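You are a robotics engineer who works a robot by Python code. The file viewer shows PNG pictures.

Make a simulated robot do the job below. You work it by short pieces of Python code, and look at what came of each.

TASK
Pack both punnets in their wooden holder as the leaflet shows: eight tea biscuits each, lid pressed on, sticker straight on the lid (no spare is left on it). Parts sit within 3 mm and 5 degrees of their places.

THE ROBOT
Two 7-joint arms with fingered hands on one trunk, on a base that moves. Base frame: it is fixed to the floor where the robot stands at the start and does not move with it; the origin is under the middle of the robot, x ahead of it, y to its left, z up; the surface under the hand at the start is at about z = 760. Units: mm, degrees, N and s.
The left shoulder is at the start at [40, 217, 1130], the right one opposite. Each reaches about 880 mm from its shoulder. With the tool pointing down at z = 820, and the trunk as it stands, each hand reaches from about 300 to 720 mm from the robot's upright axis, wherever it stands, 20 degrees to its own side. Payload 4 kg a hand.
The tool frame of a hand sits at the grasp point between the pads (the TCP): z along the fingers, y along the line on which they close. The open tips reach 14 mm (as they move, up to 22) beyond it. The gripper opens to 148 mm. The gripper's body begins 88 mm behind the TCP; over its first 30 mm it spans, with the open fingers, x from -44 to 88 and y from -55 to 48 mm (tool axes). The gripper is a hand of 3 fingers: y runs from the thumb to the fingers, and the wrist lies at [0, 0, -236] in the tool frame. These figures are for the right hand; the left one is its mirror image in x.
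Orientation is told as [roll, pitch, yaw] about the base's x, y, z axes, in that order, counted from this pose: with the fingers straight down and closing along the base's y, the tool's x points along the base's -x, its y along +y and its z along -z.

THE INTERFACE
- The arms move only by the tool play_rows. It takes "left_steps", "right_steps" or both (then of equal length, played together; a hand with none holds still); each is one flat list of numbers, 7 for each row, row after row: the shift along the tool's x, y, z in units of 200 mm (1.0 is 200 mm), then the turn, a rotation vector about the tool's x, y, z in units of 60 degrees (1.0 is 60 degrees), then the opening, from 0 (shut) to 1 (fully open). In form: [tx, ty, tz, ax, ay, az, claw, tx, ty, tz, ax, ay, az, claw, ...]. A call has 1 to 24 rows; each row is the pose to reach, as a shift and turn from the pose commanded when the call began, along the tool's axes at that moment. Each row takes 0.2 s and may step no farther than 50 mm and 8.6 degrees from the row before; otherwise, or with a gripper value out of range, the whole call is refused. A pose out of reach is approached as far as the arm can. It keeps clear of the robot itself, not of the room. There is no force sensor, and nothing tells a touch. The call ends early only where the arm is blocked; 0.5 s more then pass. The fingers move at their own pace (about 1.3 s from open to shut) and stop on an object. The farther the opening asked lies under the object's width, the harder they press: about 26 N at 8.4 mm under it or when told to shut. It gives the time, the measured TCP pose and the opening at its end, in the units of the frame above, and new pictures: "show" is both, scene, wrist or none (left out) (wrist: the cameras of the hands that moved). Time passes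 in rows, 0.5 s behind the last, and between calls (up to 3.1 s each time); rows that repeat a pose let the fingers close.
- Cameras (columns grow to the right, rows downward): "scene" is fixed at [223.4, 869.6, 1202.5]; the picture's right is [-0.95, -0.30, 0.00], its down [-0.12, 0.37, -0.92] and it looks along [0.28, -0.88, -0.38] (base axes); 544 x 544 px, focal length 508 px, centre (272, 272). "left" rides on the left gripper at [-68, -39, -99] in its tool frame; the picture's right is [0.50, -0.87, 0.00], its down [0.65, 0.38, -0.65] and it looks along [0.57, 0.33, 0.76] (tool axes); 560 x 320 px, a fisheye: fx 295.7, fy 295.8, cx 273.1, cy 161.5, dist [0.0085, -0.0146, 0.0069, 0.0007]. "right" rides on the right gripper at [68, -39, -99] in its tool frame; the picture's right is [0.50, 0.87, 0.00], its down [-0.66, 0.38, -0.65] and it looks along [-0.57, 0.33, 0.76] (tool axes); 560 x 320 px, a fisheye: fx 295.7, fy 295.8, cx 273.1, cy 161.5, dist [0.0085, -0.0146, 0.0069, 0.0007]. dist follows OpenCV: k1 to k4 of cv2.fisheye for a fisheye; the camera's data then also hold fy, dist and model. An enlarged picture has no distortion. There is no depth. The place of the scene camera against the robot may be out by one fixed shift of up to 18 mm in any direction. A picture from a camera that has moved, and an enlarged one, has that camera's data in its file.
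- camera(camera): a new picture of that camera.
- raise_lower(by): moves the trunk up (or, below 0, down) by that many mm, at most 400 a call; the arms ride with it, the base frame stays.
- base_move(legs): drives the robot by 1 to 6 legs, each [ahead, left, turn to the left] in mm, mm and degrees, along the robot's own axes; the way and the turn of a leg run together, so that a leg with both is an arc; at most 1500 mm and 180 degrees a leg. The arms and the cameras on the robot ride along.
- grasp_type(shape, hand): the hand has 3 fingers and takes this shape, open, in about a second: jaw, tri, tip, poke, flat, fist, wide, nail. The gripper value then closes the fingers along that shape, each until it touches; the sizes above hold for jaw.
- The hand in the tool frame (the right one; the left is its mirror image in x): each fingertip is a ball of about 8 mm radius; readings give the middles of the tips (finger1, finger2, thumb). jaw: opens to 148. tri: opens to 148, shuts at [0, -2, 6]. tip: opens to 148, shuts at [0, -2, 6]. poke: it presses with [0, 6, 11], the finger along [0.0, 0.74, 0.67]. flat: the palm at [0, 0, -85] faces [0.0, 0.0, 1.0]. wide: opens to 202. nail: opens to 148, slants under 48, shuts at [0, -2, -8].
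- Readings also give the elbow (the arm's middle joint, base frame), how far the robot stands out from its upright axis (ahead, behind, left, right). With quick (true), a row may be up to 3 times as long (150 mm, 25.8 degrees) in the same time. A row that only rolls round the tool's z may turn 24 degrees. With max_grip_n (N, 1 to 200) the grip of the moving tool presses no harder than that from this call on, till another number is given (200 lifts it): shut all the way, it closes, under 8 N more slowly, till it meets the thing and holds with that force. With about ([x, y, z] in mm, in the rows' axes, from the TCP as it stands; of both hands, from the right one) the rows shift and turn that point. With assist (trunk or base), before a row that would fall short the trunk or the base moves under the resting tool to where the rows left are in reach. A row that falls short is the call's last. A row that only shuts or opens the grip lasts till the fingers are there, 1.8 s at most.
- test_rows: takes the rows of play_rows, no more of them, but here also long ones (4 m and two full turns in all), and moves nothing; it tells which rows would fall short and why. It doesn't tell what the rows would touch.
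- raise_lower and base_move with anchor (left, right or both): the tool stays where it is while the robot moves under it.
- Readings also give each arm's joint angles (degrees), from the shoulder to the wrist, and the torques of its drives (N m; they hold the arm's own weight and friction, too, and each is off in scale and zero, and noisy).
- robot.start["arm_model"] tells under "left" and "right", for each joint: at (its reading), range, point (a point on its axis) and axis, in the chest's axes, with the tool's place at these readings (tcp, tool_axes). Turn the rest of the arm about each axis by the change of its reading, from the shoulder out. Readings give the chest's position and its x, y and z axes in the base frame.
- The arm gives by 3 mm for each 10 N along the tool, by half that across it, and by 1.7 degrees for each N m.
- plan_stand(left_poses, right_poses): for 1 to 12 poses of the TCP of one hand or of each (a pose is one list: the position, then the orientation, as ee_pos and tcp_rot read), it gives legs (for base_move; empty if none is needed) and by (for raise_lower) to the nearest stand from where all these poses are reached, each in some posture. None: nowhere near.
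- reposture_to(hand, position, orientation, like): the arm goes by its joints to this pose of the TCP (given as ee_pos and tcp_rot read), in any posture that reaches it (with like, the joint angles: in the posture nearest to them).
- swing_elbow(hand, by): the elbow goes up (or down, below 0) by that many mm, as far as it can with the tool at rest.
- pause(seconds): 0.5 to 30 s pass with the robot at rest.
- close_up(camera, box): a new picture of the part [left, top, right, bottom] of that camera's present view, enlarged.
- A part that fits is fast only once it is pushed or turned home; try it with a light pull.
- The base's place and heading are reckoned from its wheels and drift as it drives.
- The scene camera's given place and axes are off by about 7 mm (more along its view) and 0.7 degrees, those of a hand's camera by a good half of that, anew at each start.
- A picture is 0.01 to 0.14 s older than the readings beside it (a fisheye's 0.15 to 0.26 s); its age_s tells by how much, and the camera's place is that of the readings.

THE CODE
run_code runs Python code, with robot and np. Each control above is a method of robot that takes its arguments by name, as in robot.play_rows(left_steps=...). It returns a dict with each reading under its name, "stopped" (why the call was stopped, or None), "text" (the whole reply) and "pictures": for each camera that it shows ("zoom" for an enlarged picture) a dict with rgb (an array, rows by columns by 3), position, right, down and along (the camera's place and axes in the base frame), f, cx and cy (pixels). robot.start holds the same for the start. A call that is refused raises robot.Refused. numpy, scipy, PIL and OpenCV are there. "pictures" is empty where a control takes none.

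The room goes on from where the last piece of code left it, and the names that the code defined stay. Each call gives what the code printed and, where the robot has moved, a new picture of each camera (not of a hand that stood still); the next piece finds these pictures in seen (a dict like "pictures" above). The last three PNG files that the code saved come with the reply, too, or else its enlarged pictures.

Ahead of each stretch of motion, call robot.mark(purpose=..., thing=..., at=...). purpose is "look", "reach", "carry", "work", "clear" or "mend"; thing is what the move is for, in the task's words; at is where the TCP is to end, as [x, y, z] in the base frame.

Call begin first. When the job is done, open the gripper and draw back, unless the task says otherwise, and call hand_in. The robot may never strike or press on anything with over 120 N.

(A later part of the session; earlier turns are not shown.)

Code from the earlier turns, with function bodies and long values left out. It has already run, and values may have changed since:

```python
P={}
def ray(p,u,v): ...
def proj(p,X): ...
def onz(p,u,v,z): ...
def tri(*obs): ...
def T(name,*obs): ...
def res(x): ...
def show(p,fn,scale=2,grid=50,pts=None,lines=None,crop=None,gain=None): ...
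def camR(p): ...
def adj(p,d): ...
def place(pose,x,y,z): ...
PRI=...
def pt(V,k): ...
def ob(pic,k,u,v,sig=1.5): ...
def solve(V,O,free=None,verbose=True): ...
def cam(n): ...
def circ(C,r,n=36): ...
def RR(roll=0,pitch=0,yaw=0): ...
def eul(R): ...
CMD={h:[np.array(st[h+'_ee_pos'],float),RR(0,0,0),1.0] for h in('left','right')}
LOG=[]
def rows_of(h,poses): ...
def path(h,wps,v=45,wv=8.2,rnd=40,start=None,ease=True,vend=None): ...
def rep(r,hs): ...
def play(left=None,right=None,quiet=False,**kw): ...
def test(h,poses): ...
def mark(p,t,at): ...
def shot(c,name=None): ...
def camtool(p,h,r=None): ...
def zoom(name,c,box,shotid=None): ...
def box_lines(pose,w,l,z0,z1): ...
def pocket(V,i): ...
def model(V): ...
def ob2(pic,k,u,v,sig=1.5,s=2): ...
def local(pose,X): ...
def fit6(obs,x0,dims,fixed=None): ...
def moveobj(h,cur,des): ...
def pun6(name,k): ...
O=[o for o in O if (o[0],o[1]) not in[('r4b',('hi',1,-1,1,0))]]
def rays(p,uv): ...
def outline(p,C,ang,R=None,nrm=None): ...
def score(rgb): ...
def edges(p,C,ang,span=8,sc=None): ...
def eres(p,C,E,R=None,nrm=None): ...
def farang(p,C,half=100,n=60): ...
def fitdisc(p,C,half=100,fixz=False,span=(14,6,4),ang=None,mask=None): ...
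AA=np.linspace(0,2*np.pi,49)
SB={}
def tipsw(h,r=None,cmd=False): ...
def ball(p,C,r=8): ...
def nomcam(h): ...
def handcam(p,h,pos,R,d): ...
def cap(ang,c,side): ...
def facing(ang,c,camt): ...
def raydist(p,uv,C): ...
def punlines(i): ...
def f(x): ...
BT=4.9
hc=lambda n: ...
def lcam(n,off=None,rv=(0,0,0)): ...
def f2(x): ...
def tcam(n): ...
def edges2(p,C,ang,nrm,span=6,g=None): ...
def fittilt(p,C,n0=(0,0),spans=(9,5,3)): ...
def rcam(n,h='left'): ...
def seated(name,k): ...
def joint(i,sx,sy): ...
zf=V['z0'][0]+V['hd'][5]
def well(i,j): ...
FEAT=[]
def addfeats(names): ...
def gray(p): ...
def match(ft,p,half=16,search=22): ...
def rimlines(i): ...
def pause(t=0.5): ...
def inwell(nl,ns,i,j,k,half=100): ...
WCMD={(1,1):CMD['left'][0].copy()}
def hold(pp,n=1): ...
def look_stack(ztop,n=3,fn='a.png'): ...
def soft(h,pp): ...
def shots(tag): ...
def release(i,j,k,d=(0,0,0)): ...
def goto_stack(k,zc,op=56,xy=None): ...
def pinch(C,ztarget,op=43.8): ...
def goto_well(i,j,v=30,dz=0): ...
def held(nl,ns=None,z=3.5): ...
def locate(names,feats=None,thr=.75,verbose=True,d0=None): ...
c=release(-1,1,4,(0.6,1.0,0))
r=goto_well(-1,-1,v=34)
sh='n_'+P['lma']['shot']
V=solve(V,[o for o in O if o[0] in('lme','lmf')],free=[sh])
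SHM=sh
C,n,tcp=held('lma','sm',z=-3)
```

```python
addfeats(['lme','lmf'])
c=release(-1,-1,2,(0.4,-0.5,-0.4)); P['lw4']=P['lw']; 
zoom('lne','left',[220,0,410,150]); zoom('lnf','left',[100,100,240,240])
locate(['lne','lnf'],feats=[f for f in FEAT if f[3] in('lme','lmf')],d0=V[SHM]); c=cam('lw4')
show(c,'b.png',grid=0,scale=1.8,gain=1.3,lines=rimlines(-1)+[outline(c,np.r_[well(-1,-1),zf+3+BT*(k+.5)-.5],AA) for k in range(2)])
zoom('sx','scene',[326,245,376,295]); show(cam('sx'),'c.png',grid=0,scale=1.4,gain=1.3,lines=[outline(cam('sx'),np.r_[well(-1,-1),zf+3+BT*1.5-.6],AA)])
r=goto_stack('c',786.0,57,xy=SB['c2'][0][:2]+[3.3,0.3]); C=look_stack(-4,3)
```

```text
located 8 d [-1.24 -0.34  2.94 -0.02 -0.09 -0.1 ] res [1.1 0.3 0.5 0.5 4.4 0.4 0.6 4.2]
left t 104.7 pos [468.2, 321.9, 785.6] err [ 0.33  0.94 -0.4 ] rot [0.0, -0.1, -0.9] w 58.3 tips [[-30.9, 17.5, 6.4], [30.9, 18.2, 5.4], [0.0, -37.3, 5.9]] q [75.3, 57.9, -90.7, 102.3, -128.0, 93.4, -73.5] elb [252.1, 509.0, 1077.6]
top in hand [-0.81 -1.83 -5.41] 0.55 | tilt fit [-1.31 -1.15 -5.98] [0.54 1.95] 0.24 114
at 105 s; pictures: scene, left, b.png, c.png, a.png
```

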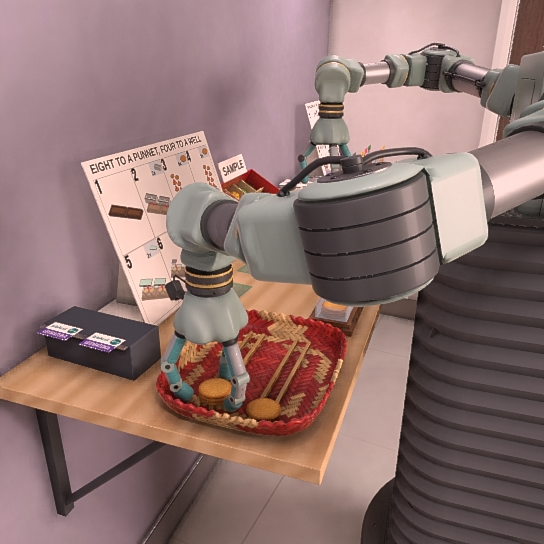

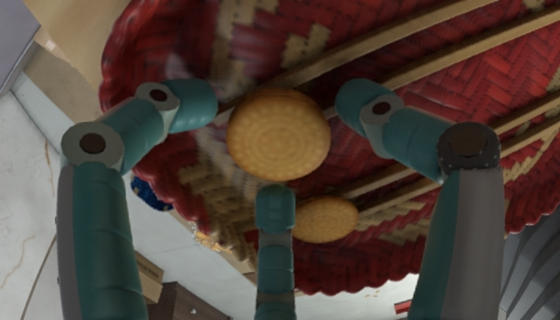

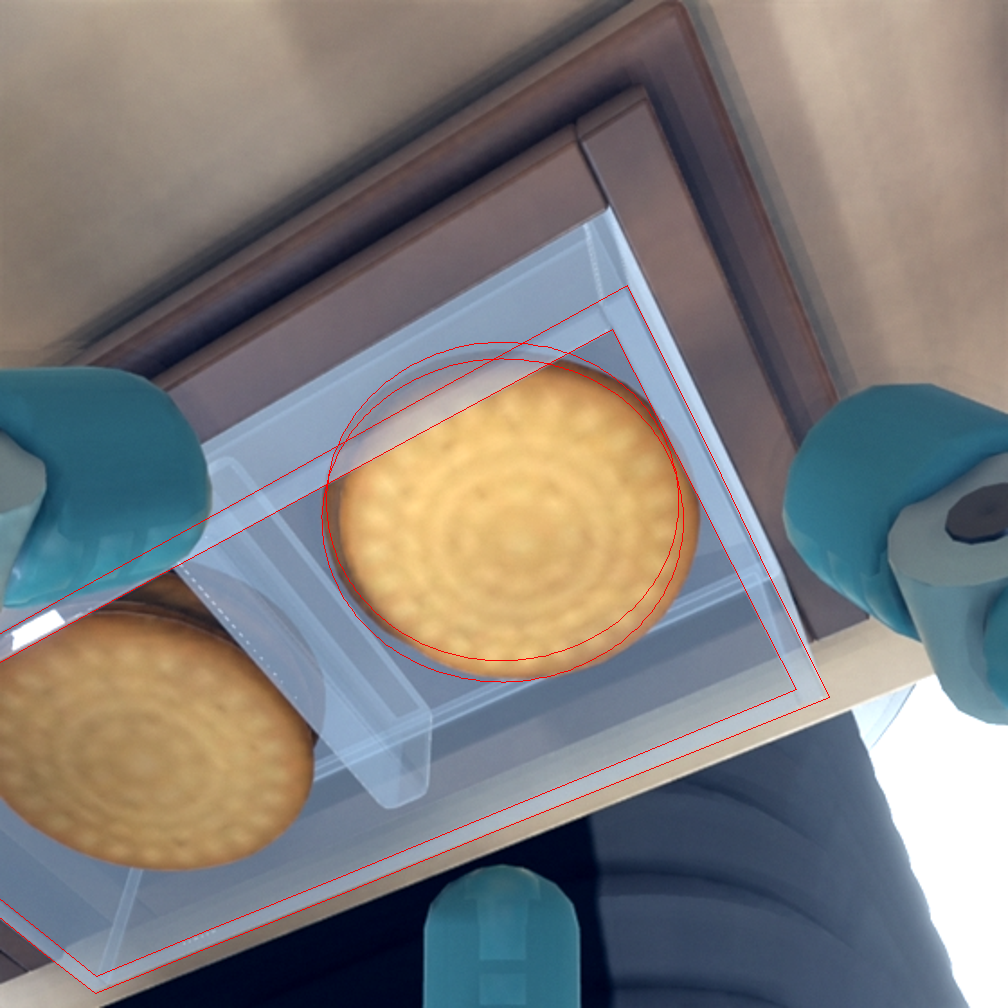

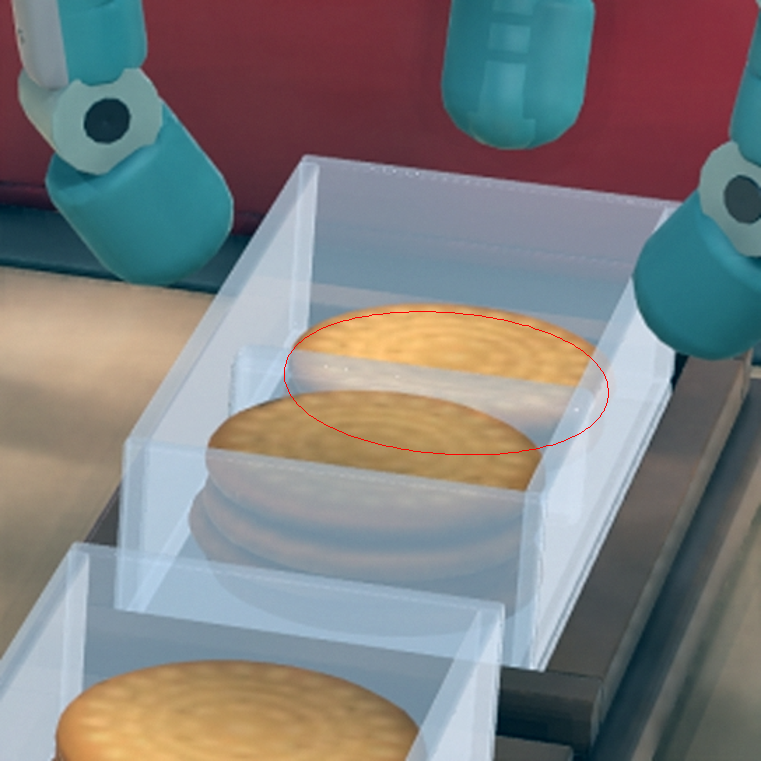

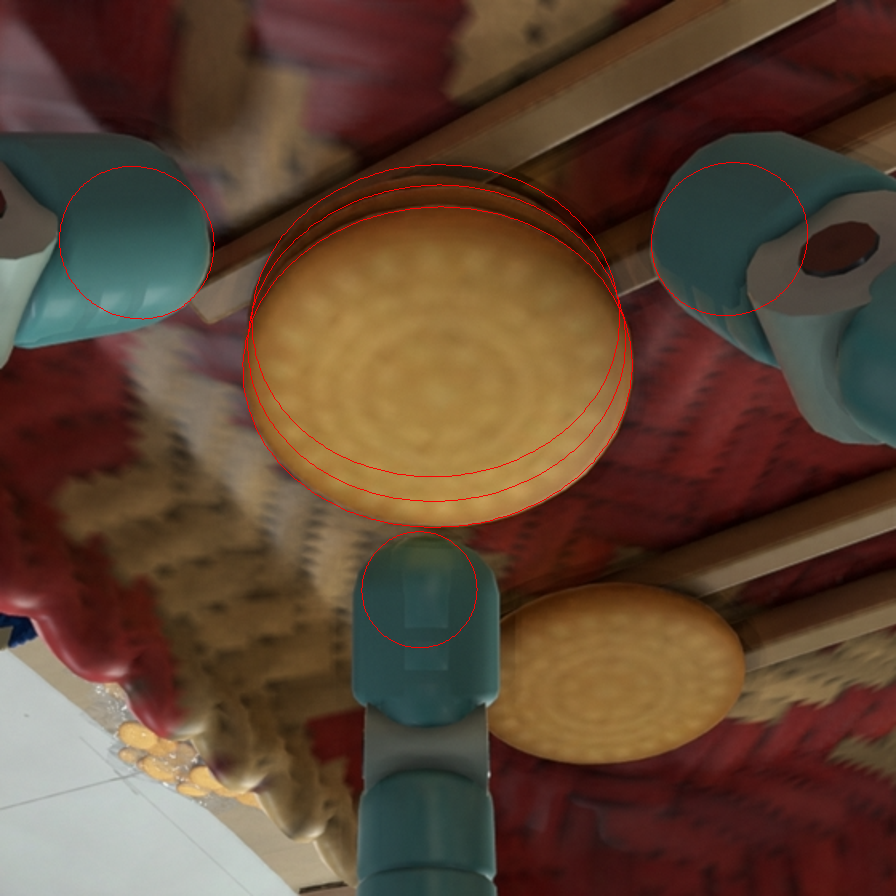

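```python
r=pinch([-1.2,-1.2,-5.7],-4.4); rep(r,['left'])
r=goto_well(-1,-1,v=36)
zoom('loa','left',[170,20,450,300]);zoom('loe','left',[220,0,410,150]); zoom('lof','left',[100,100,240,240]);zoom('so','scene',[312,232,392,312])
locate(['loe','lof'],feats=[f for f in FEAT if f[3] in('lme','lmf')],d0=V[SHM])
C,n,tcp=held('loa','so',z=-3); print('to well',well(-1,-1)-C[:2])
show(cam('loa'),'a.png',lines=model(V)[-4:]+rimlines(-1)+[outline(cam('loa'),C,AA)],gain=1.2,grid=0,scale=1.6)
show(cam('so'),'b.png',lines=rimlines(-1)+[outline(cam('so'),C,AA)],grid=0,scale=1.7)
```

```text
left t 106.1 pos [465.2, 320.1, 785.3] err [-1.45  0.32  0.6 ] rot [-0.1, -0.1, -0.9] w 46.5 tips [[-24.6, 14.4, 4.5], [25.2, 14.9, 4.9], [0.1, -30.7, 4.8]] q [75.2, 57.9, -90.7, 102.8, -128.2, 93.3, -73.0] elb [252.1, 509.0, 1077.6]
left t 111.5 pos [356.3, -170.4, 817.8] err [-0.52 -0.73 -0.4 ] rot [-0.1, -0.1, -0.9] w 46.3 tips [[-24.6, 14.4, 4.5], [25.2, 14.9, 4.9], [-0.1, -29.9, 4.9]] q [76.7, -9.6, -90.2, 93.7, -140.1, 112.2, -24.6] elb [386.2, 126.3, 1048.9]
located 9 d [-0.92 -0.5   0.68 -0.16 -0.12 -0.07] res [0.9 0.8 0.4 0.5 4.6 6.3 0.6 0.3 3.1]
in hand [-0.2  -1.12 -2.9 ] [1.19 0.67] e 0.26 117 | world [ 354.52 -169.54  813.05] tcp [ 354.73 -168.45  815.96] tcp-cmd [-2.09  1.22 -2.24]
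  scene ray at that y [ 354.62 -169.54  814.04] 0.25 60
to well [-0.21  0.01]
at 111 s; pictures: scene, left, a.png, b.png
```

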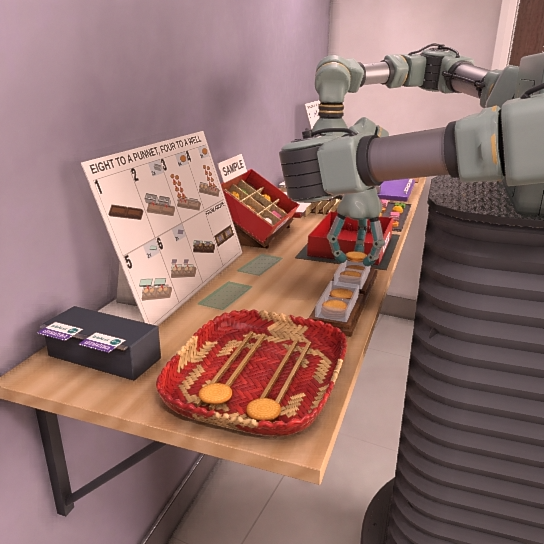

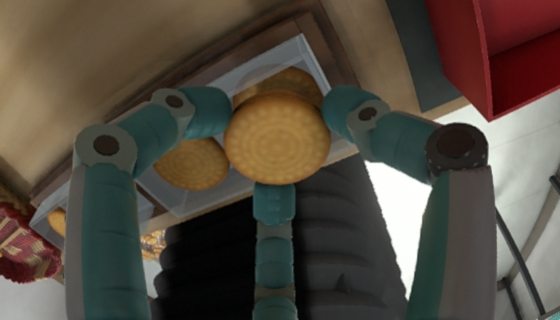

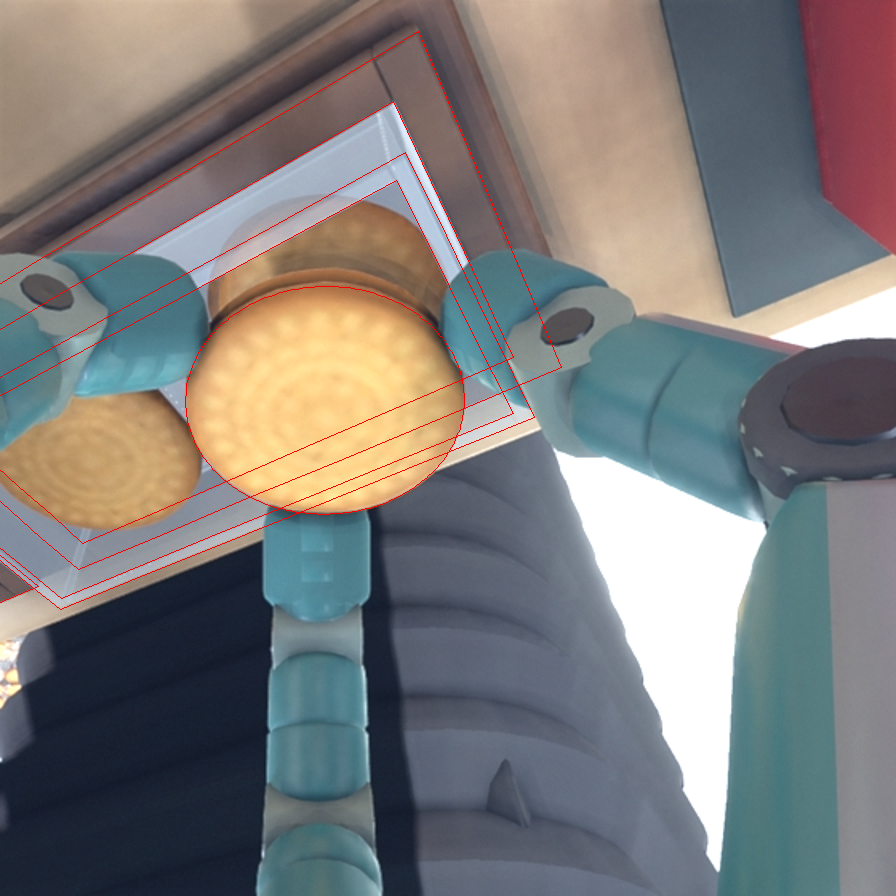

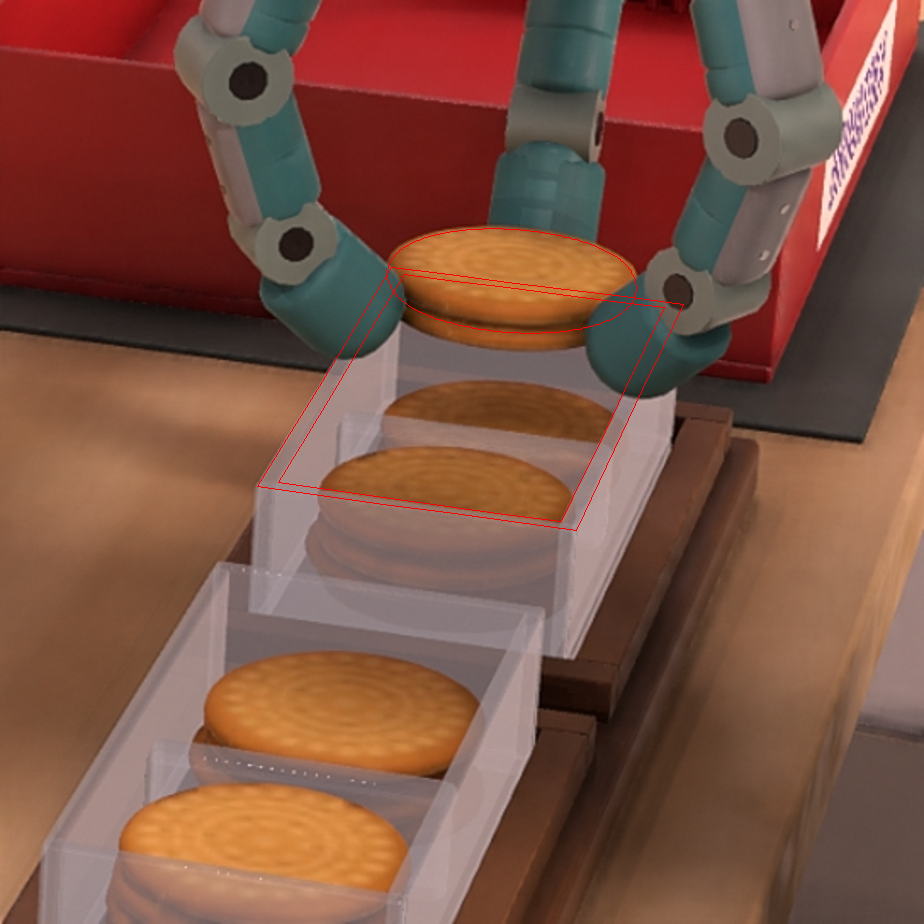

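```python
c=release(-1,-1,4); P['lw4b']=P['lw']
zoom('lpe','left',[220,0,410,150]); zoom('lpf','left',[100,100,240,240])
locate(['lpe','lpf'],feats=[f for f in FEAT if f[3] in('lme','lmf')],d0=V[SHM]); c=cam('lw4b')
show(c,'a.png',grid=0,scale=2,gain=1.3,lines=rimlines(-1)+[outline(c,np.r_[well(-1,-1),zf+3+BT*(k+.5)-.5],AA) for k in range(4)]+[outline(c,np.r_[well(-1,1),zf+3+BT*3.5-.8],AA)])
zoom('sx','scene',[322,245,378,301]); show(cam('sx'),'c.png',grid=0,scale=1.8,gain=1.3,lines=[outline(cam('sx'),np.r_[well(-1,j),zf+3+BT*3.5-.8],AA) for j in(1,-1)])
zoom('rl','right',[95,110,185,255]); show(cam('rl'),'b.png',grid=50,gain=1.5,lines=model(V)[12:24])
```

```text
located 8 d [-0.25 -0.18  1.41 -0.14 -0.15 -0.13] res [0.9 0.6 0.4 0.2 2.5 0.8 1.1 2.5]
at 113 s; pictures: scene, left, a.png, c.png, b.png
```

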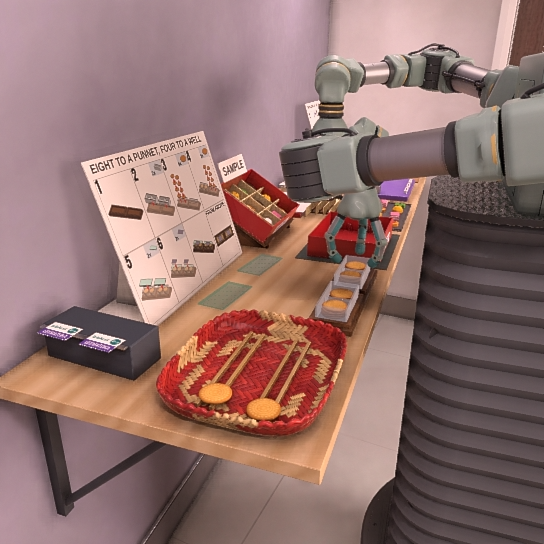

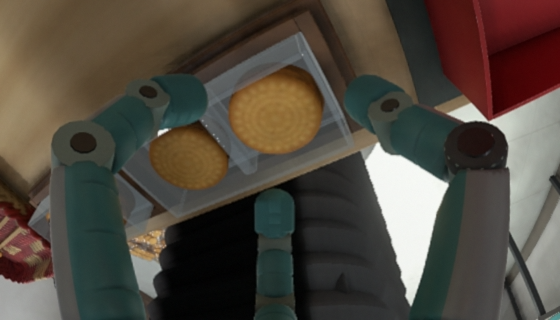

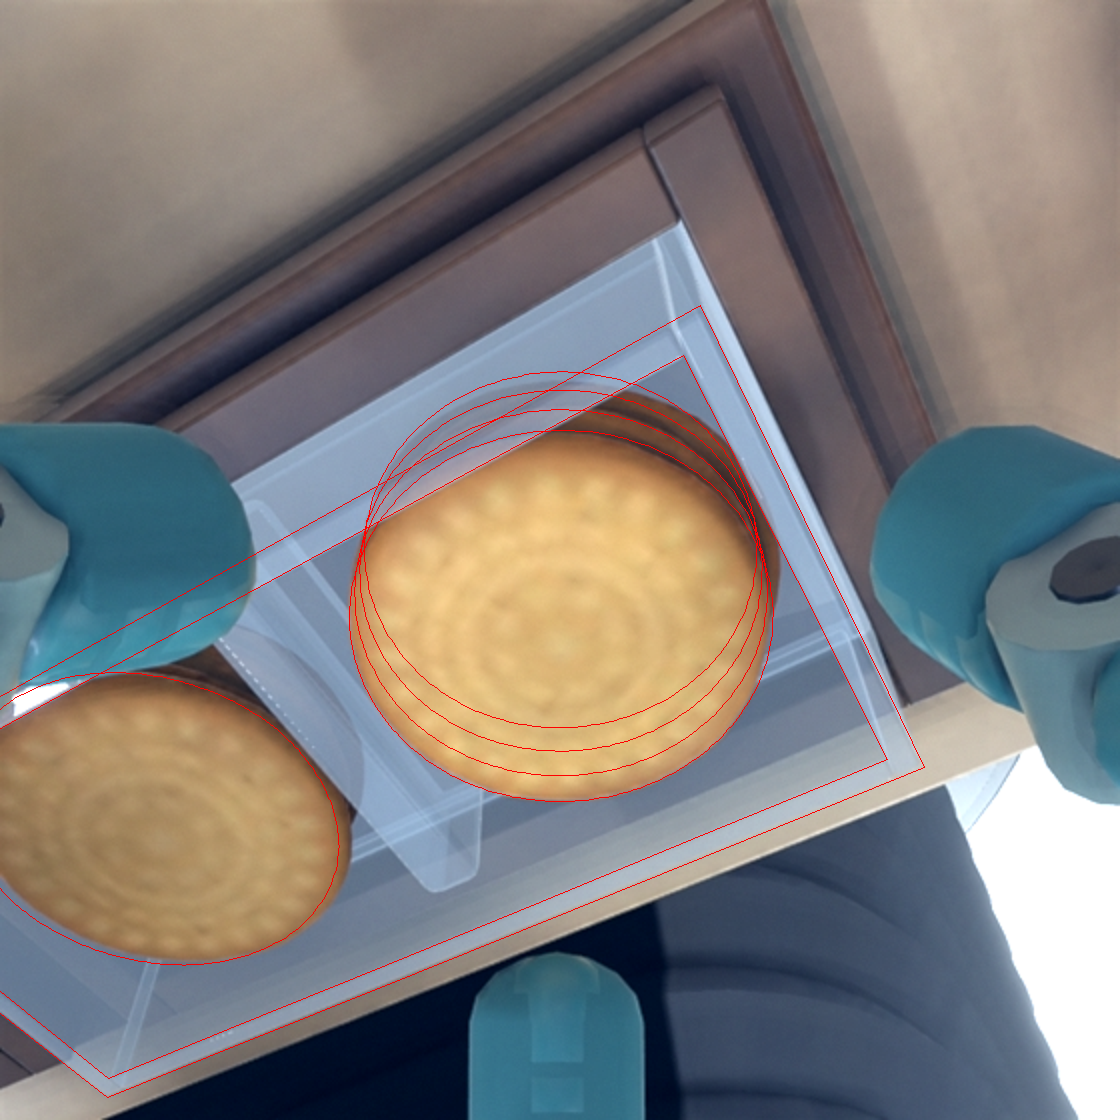

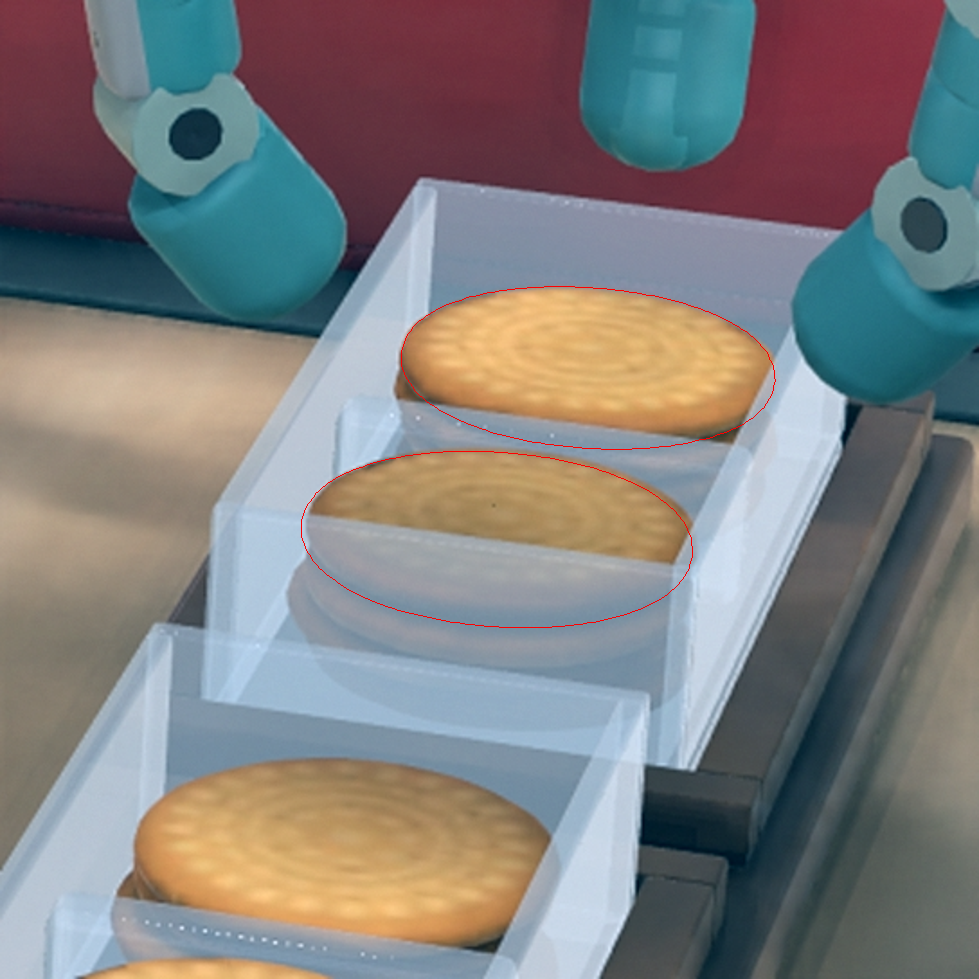

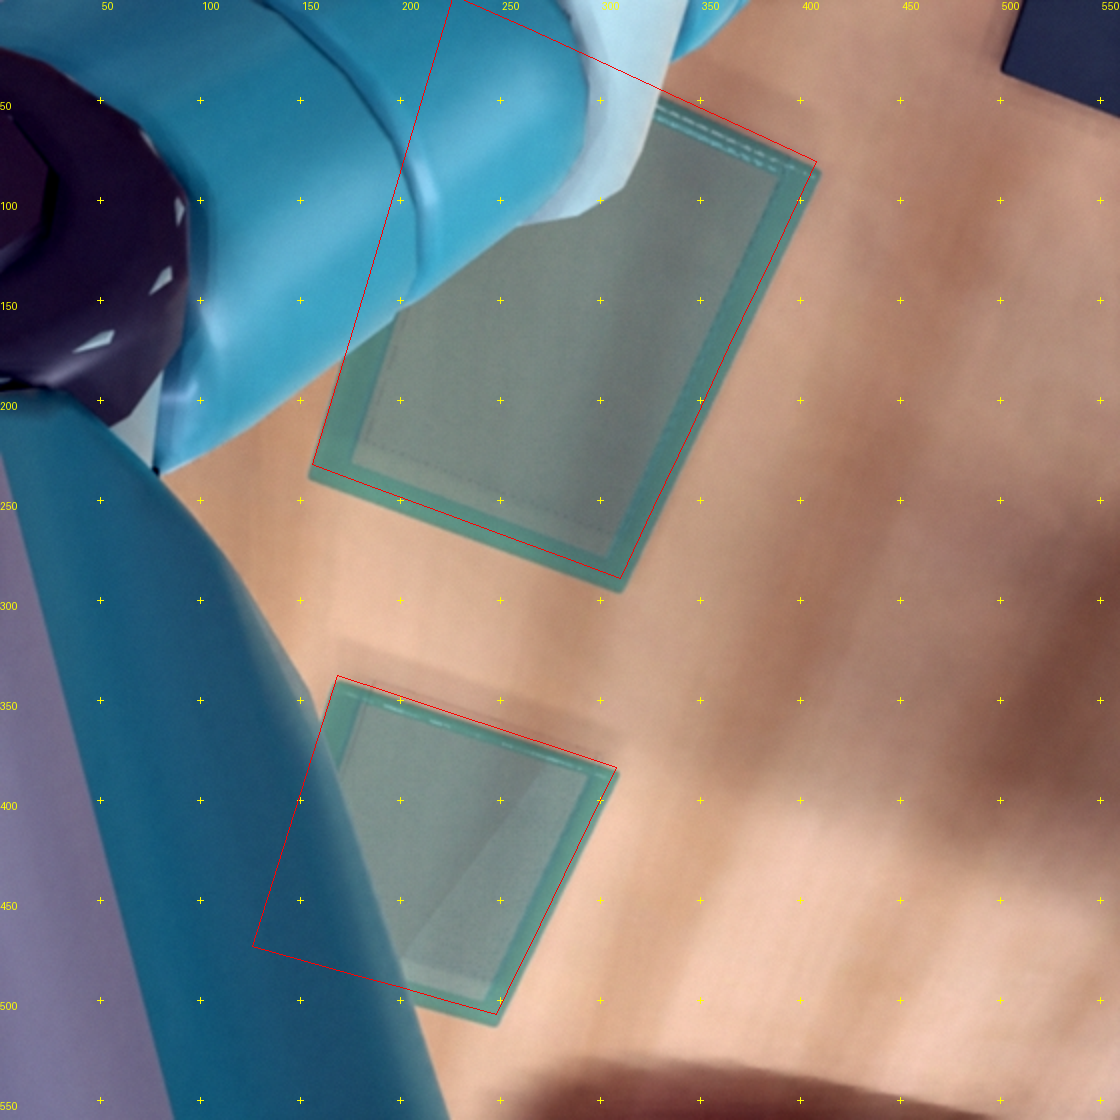

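```python
zoom('sl','scene',[192,268,256,318]); c=cam('sl'); show(c,'a.png',grid=50,gain=2.2)
zoom('sl2','scene',[230,245,286,285]); show(cam('sl2'),'b.png',grid=50,gain=2.2)
# leaflet board corners
cs0=cam('s0'); cr0=cam('r0')
for nm,a,b in [('bottom +y',(153,326),(338,169)),('bottom -y',(243,253),(114,79))]:
    print(nm,onz(cs0,*a,760),onz(cr0,*b,760))
zoom('sb2','scene',[70,120,260,330]); c2=cam('sb2')
for u,v in[(247,530),(473,346)]: print(onz(c2,u,v,760))
```

```text
bottom +y [658.47 159.66 760.  ] [627.95 169.5  760.  ]
bottom -y [ 642.3  -240.26  760.  ] [ 644.3  -233.82  760.  ]
[657.25 153.64 760.  ]
[ 641.86 -236.32  760.  ]
at 113 s; pictures: a.png, b.png
```

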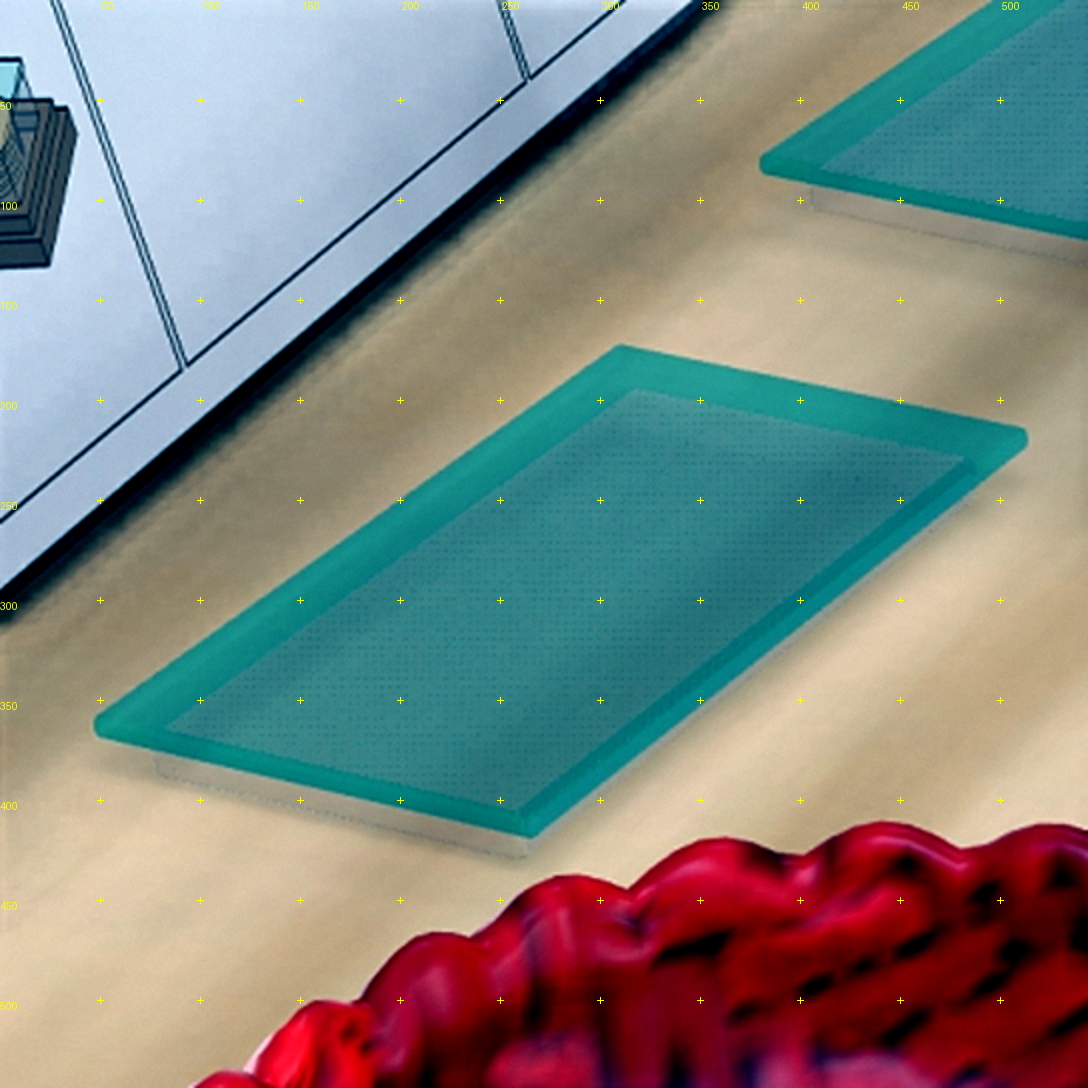

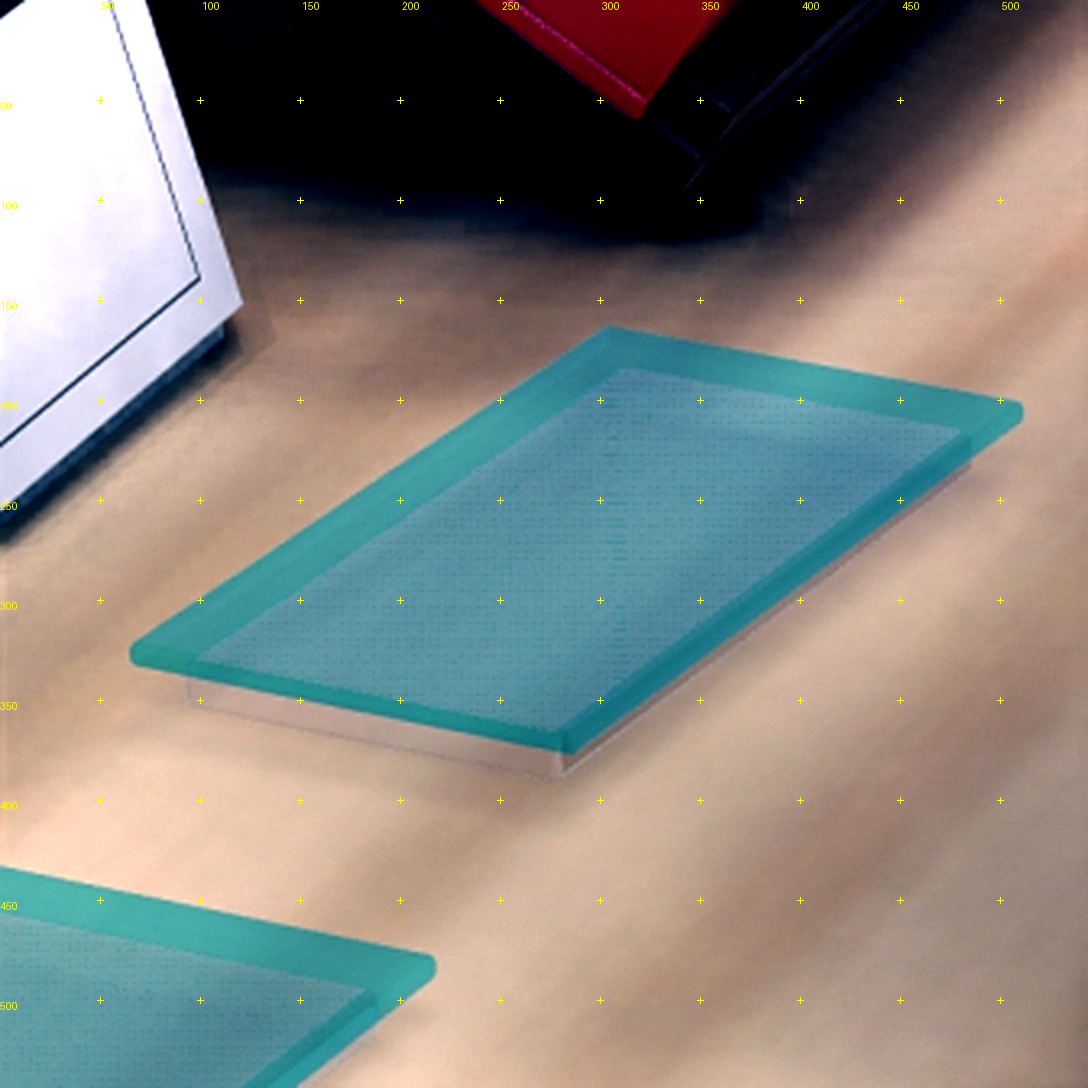

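```python
def T2(name,*obs):
    X,e=tri(*[(cam(n),u,v) for n,u,v in obs]); print(name,X,e); return X
T2('7|FA junction',('s_lid',178,166),('r_pun2',297,495)); T2('frame corner',('s_lid',273,89),('r_pun2',82,398)); T2('board corner',('s_lid',287,103),('r_pun2',73,378))
T2('board +y corner',('s_stk',452,217),('r_stk',80,107))
T2('board top +y',('s0',82,162),('r0',325,320))
z0=V['z0'][0]
for n,k,pts in(('sl','l1',[(156,772),(525,860)]),('sl2','l2',[(189,703),(562,777),(971,465)])):
    for u,v in pts: print(k,'plug bottom',local(V[k],onz(cam(n),u/2,v/2,z0)))
for n,k,pts in(('sl','l1',[(95,718),(530,812),(1028,430),(620,343)]),('sl2','l2',[(131,646),(572,732),(1023,403),(610,325)])):
    for u,v in pts: print(k,'top',local(V[k],onz(cam(n),u/2,v/2,z0+7.5)))
print(V['lid'],V['l1'],V['l2'],z0)
```

```text
7|FA junction [ 645.85 -123.63  770.51] [0.1, 0.1]
frame corner [ 643.9  -224.17  770.17] [0.8, 0.8]
board corner [ 641.01 -232.1   761.45] [1.4, 1.4]
board +y corner [643.82 179.4  775.72] [1.9, 1.9]
board top +y [ 733.39  183.6  1023.63] [27.1, 27.1]
l1 plug bottom [ 24.06  53.92 759.61]
l1 plug bottom [-24.46  54.03 759.61]
l2 plug bottom [ 23.75  53.86 759.61]
l2 plug bottom [-24.25  53.06 759.61]
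l2 plug bottom [-23.28 -55.68 759.61]
l1 top [ 29.13  58.05 767.11]
l1 top [-26.71  56.33 767.11]
l1 top [-28.07 -59.47 767.11]
l1 top [ 29.39 -59.97 767.11]
l2 top [ 29.01  57.77 767.11]
l2 top [-27.44  56.68 767.11]
l2 top [-28.11 -60.01 767.11]
l2 top [ 28.95 -60.49 767.11]
[ 56.4  116.97   7.92] [581.11   9.56  -7.4 ] [ 571.68 -168.72   -8.25] 759.6098094464226
at 113 s; pictures: none, as the robot has not moved
```

```python
def onplane(p,u,v,X0,n):
    o,d=ray(p,u,v); return o+d*((X0-o)@n)/(d@n)
for n_,u,v,ps,zc in [('s_g6',412,505,np.array([473.7,-155.1,-5.85]),785.5),('s_g9',390,528,np.array([354.9,-140.7,-1.0]),797.3)]:
    nx=place([0,0,ps[2]],1,0,0); X=onplane(cam(n_),u/2,v/2,place(ps,27.8,0,0),nx); print(n_,local(ps,X),'below cmd',zc-X[2])
# thumb's lowest outline point in the scene picture
for n_,u,v,ps,zc in [('s_g6',355,566,np.array([473.7,-155.1,-5.85]),785.5),('s_g7',322,501,np.array([352.7,-137.0,-1.3]),811.6)]:
    ny=place([0,0,ps[2]],0,1,0); X=onplane(cam(n_),u/2,v/2,place(ps,0,3,0),ny); print(n_,'thumb outline',local(ps,X),'below cmd',zc-X[2])
for i,(rr,c) in enumerate(LOG[:14]): print(i,rr['t'],c['right'][0],np.array(rr['right_ee_pos'])-c['right'][0])
```

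```text
s_g6 [ 27.8    0.25 779.42] below cmd 6.07796034548835
s_g9 [ 27.8   -0.43 791.04] below cmd 6.2569960622712415
s_g6 thumb outline [ 35.3    3.   769.69] below cmd 15.810290271643225
s_g7 thumb outline [ 38.28   3.   796.47] below cmd 15.129073193109775
0 3.8 [465.5   7.  850. ] [-0.8  2.2  0.6]
1 5.0 [465.8   6.3 786. ] [-0.5  2.  -0.1]
2 8.4 [465.8   6.3 786. ] [-0.5  2.2  0.1]
3 10.1 [465.8   6.3 816. ] [-0.2  2.3 -2.4]
4 11.9 [387.71  33.31 811.  ] [-0.91  0.69 -0.8 ]
5 13.2 [387.55  32.19 797.85] [-0.35  2.51  0.25]
6 15.4 [387.55  32.19 797.85] [-0.05  2.31  0.15]
7 17.8 [ 463.31 -154.92  821.  ] [-0.61 -0.38 -2.  ]
8 19.9 [ 463.58 -154.93  785.5 ] [ 0.22  0.63 -1.1 ]
9 22.0 [ 343.63 -140.41  811.6 ] [-1.03  2.21 -2.1 ]
10 22.8 [ 344.72 -143.24  805.8 ] [-0.72  3.14 -3.3 ]
11 23.9 [ 344.42 -143.24  797.3 ] [-0.22  1.64  0.  ]
12 25.1 [ 344.42 -143.24  797.3 ] [-1.42  2.84 -2.1 ]
13 28.6 [ 470. -370.  930.] [-1.8  2.9 -0.4]
at 113 s; pictures: none, as the robot has not moved
```

```python
R1=RR(yaw=90+V['l1'][2]); g1=np.r_[V['l1'][:2],775.2]+12*R1[:,1]-np.array([-0.5,1.0,0]); print(g1)
p=CMD['left'][0]
lp=path('left',[(p+[0,0,45],None,None),([365,120,960],None,None),([365,265,1050],None,None)],v=46,rnd=40)
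rp=[tuple(CMD['right'])]*3+soft('right',path('right',[([560,-60,880],R1,94),(g1+[0,0,60],R1,92),(g1+[0,0,22],R1,92)],v=42,rnd=50))
print(len(lp),len(rp))
mark('reach','first lid',g1)
r=play(left=lp,right=rp)
zoom('rq','right',[150,0,410,230]); show(cam('rq'),'a.png',lines=model(V)[12:24],gain=1.5)
zoom('sq','scene',[188,250,268,330]); show(cam('sq'),'b.png',lines=model(V)[12:24],gain=1.3,grid=0)
```

```text
[569.71  10.11 775.2 ]
14 18
left t 117.4 pos [365.2, 266.2, 1049.6] err [ 0.2  1.2 -0.4] rot [-0.1, -0.1, -0.9] w 65.7 tips [[-35.4, 19.8, 6.4], [34.6, 19.8, 5.6], [-0.1, -41.0, 6.5]] q [107.6, 60.1, -79.9, 124.8, -115.8, 131.8, -70.6] elb [234.7, 519.5, 1196.5]
right t 117.4 pos [569.8, 13.0, 795.9] err [ 0.09  2.89 -1.3 ] rot [0.0, -0.1, 82.6] w 91.3 tips [[46.6, 26.6, 5.5], [-46.3, 26.7, 6.0], [-0.1, -53.4, 5.6]] q [86.0, 1.2, -103.3, 61.5, -114.9, 91.5, 40.6] elb [404.0, -195.3, 1097.4]
at 117 s; pictures: scene, right, left, a.png, b.png
```

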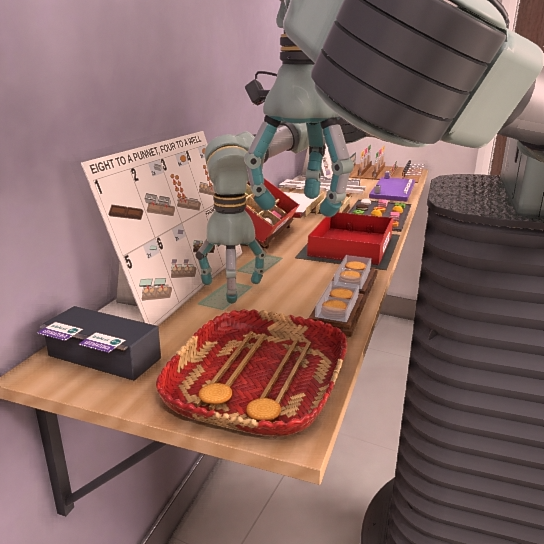

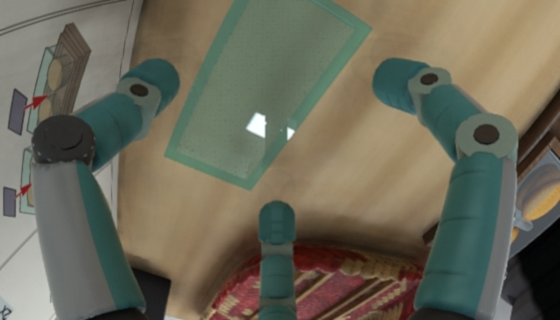

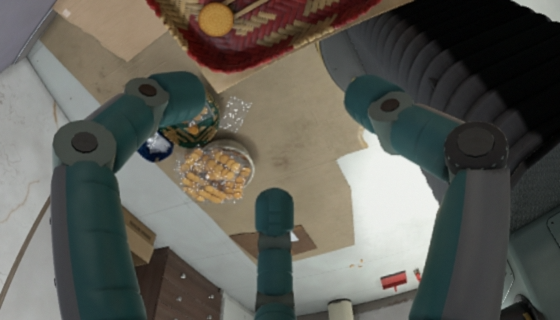

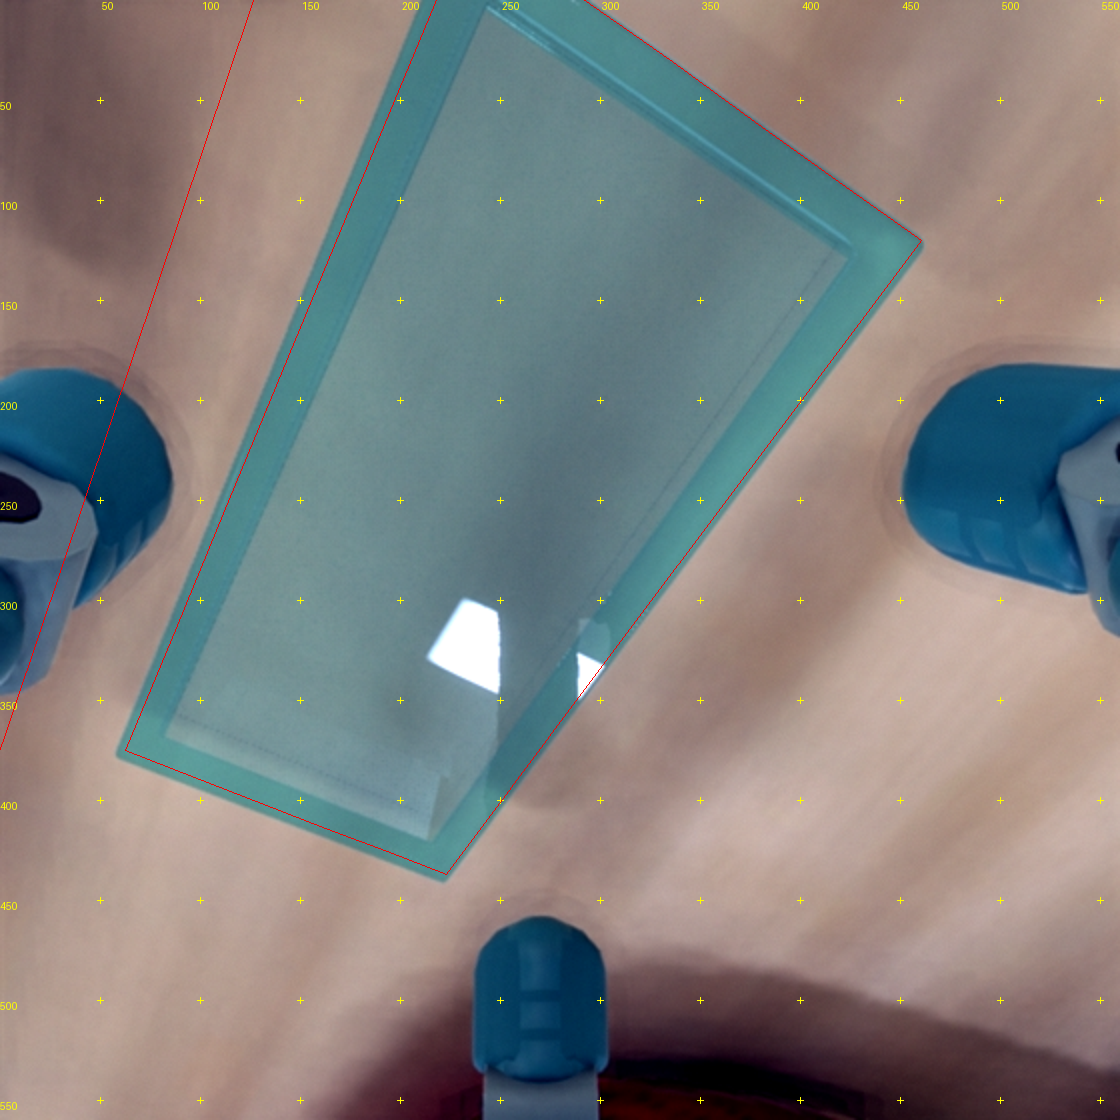

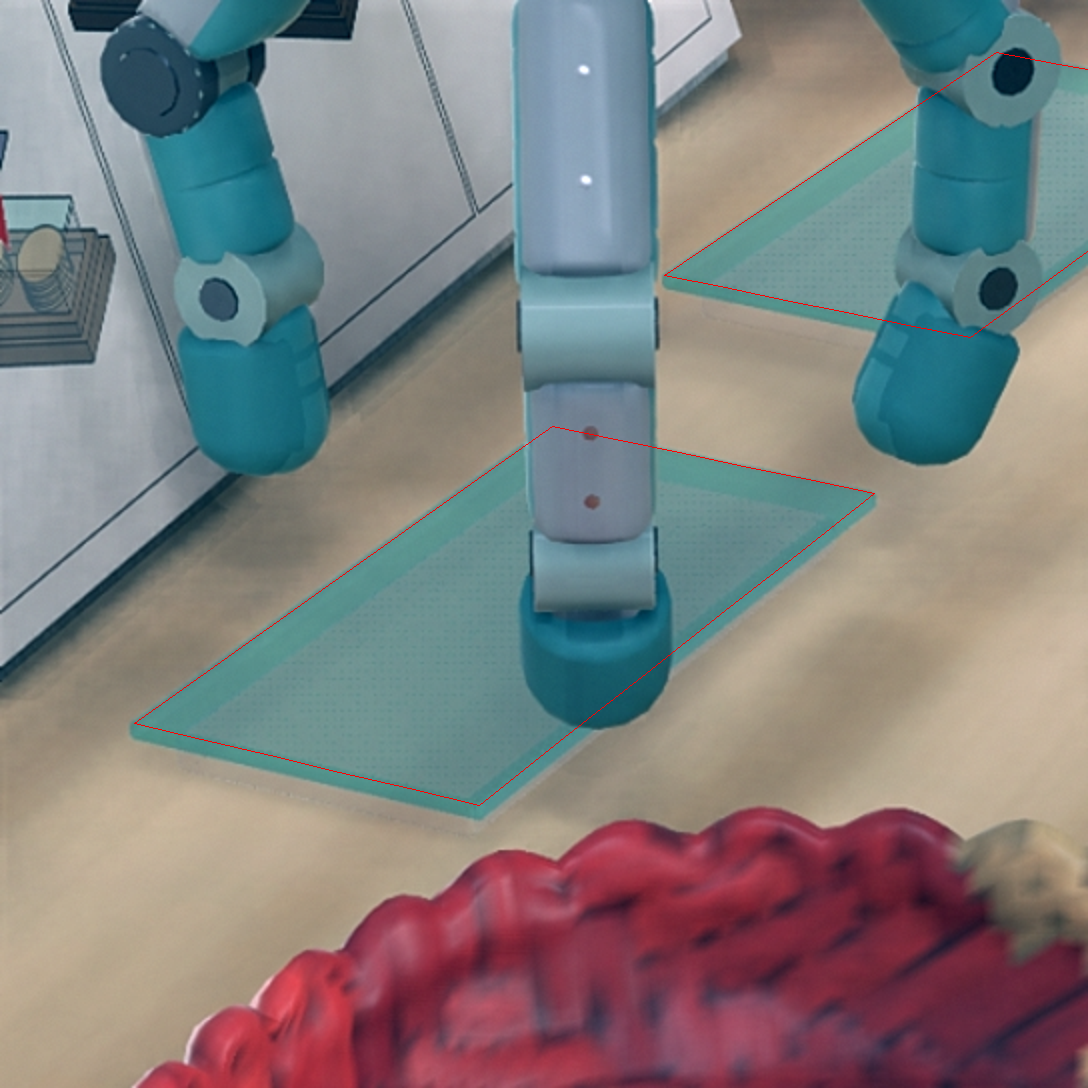

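```python
for k,u,v in [(('l1',1,1),116,755),(('l1',-1,1),445,883),(('l1',-1,-1),924,245)]: ob2('rq',('lid',)+k,u,v)
for k,u,v in [(('l1',1,1),95,718),(('l1',-1,1),530,812),(('l1',-1,-1),1028,430),(('l1',1,-1),620,343)]: ob2('sl',('lid',)+k,u,v)
for k,u,v in [(('l2',1,1),131,646),(('l2',-1,1),572,732),(('l2',-1,-1),1023,403),(('l2',1,-1),610,325)]: ob2('sl2',('lid',)+k,u,v)
shq='n_'+P['rq']['shot']; PRI[shq]=(np.zeros(6),np.array([2,2,2,.15,.15,.15]))
V=solve(V,O,free=['lid','l1','l2',shq])
c=cam('rq'); Rc=CMD['right'][1]; print('cam in cmd tool',Rc.T@(c['position']-CMD['right'][0]))
for n_,i in(('r4a',4),('r8a',9),('r1a',0),('r6a',7)): print(n_,LOG[i][1]['right'][1].T@(cam(n_)['position']-LOG[i][1]['right'][0]))
ps=V['l1']; ny=place([0,0,ps[2]],0,1,0); X=onplane(cam('sq'),270/2,474/2,place(ps,0,3,0),ny); print('thumb outline',local(ps,X),'below cmd',CMD['right'][0][2]-X[2])
X=onplane(cam('sq'),329/2,415/2,place(ps,0,0,0),ny); print('thumb inner',local(ps,X))
```

```text
cost 99.45245041418363 235
lid [ 56.81 117.04   8.12] +- [0.22 0.34 0.19]
l1 [581.23   9.55  -7.5 ] +- [0.21 0.35 0.14]
l2 [ 571.55 -168.69   -8.38] +- [0.21 0.38 0.17]
n_tr117.4 [ 0.31 -0.85  1.16  0.02  0.    0.  ] +- [0.5  0.6  0.66 0.15 0.14 0.14]
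  big ('s_pun', ('pun', 'p2', -1, -1, 0)) [ 0.23 -3.01]
  big ('r_bask', ('ho', 1, 1, 1, 1)) [ 4.07 -0.25]
  big ('r4b', ('hi', 1, -1, 1, 1)) [-3.37 -0.76]
  big ('r8a', ('fn', <function pun6.<locals>.f at 0x7f5fca57cb80>, 'q2', (1, 1, 1))) [ 5.14 -3.43]
  big ('r8a', ('hi', -1, -1, -1, 1)) [5.03 1.82]
  big ('r10', ('hi', -1, -1, -1, 1)) [-3.06 -0.77]
  big ('l9e', ('fn', <function seated.<locals>.f at 0x7f5fca659080>, 'w2', (-1, 1, 1))) [3.06 2.85]
  big ('l9f', ('fn', <function joint.<locals>.<lambda> at 0x7f5fca659440>)) [ 3.02 -1.07]
cam in cmd tool [ 64.46 -36.29 -96.66]
r4a [ 65.04 -36.91 -96.32]
r8a [ 63.17 -35.54 -99.25]
r1a [ 64.74 -37.47 -98.16]
r6a [ 65.9  -36.   -97.56]
thumb outline [ 40.01   3.   781.53] below cmd 15.673199917748434
thumb inner [ 31.26   0.   791.59]
at 117 s; pictures: none, as the robot has not moved
```

```python
g1=np.array([569.9,9.8,775.0]); R1=RR(yaw=82.5)
mark('reach','first lid',g1)
r=play(right=path('right',[(g1+[0,0,2],R1,None)],v=12)+[(g1,R1,92/148)]+[(g1,R1,76.5/148)]*4,max_grip_n=5)
zoom('sq','scene',[192,262,256,326]); show(cam('sq'),'b.png',lines=model(V)[12:18],gain=1.3,grid=0,scale=1.7)
zoom('rq2','right',[140,0,430,260]); show(cam('rq2'),'a.png',gain=1.4,grid=0,scale=1.7)
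```

```text
right t 121.0 pos [568.7, 11.1, 774.7] err [-1.2  1.3 -0.3] rot [0.1, -0.1, 82.6] w 77.1 tips [[38.4, 23.4, 5.6], [-38.3, 22.7, 5.7], [-0.2, -48.4, 6.4]] q [83.9, 0.9, -103.8, 60.1, -115.5, 89.8, 40.8] elb [403.7, -194.1, 1084.9]
at 121 s; pictures: scene, right, b.png, a.png
```

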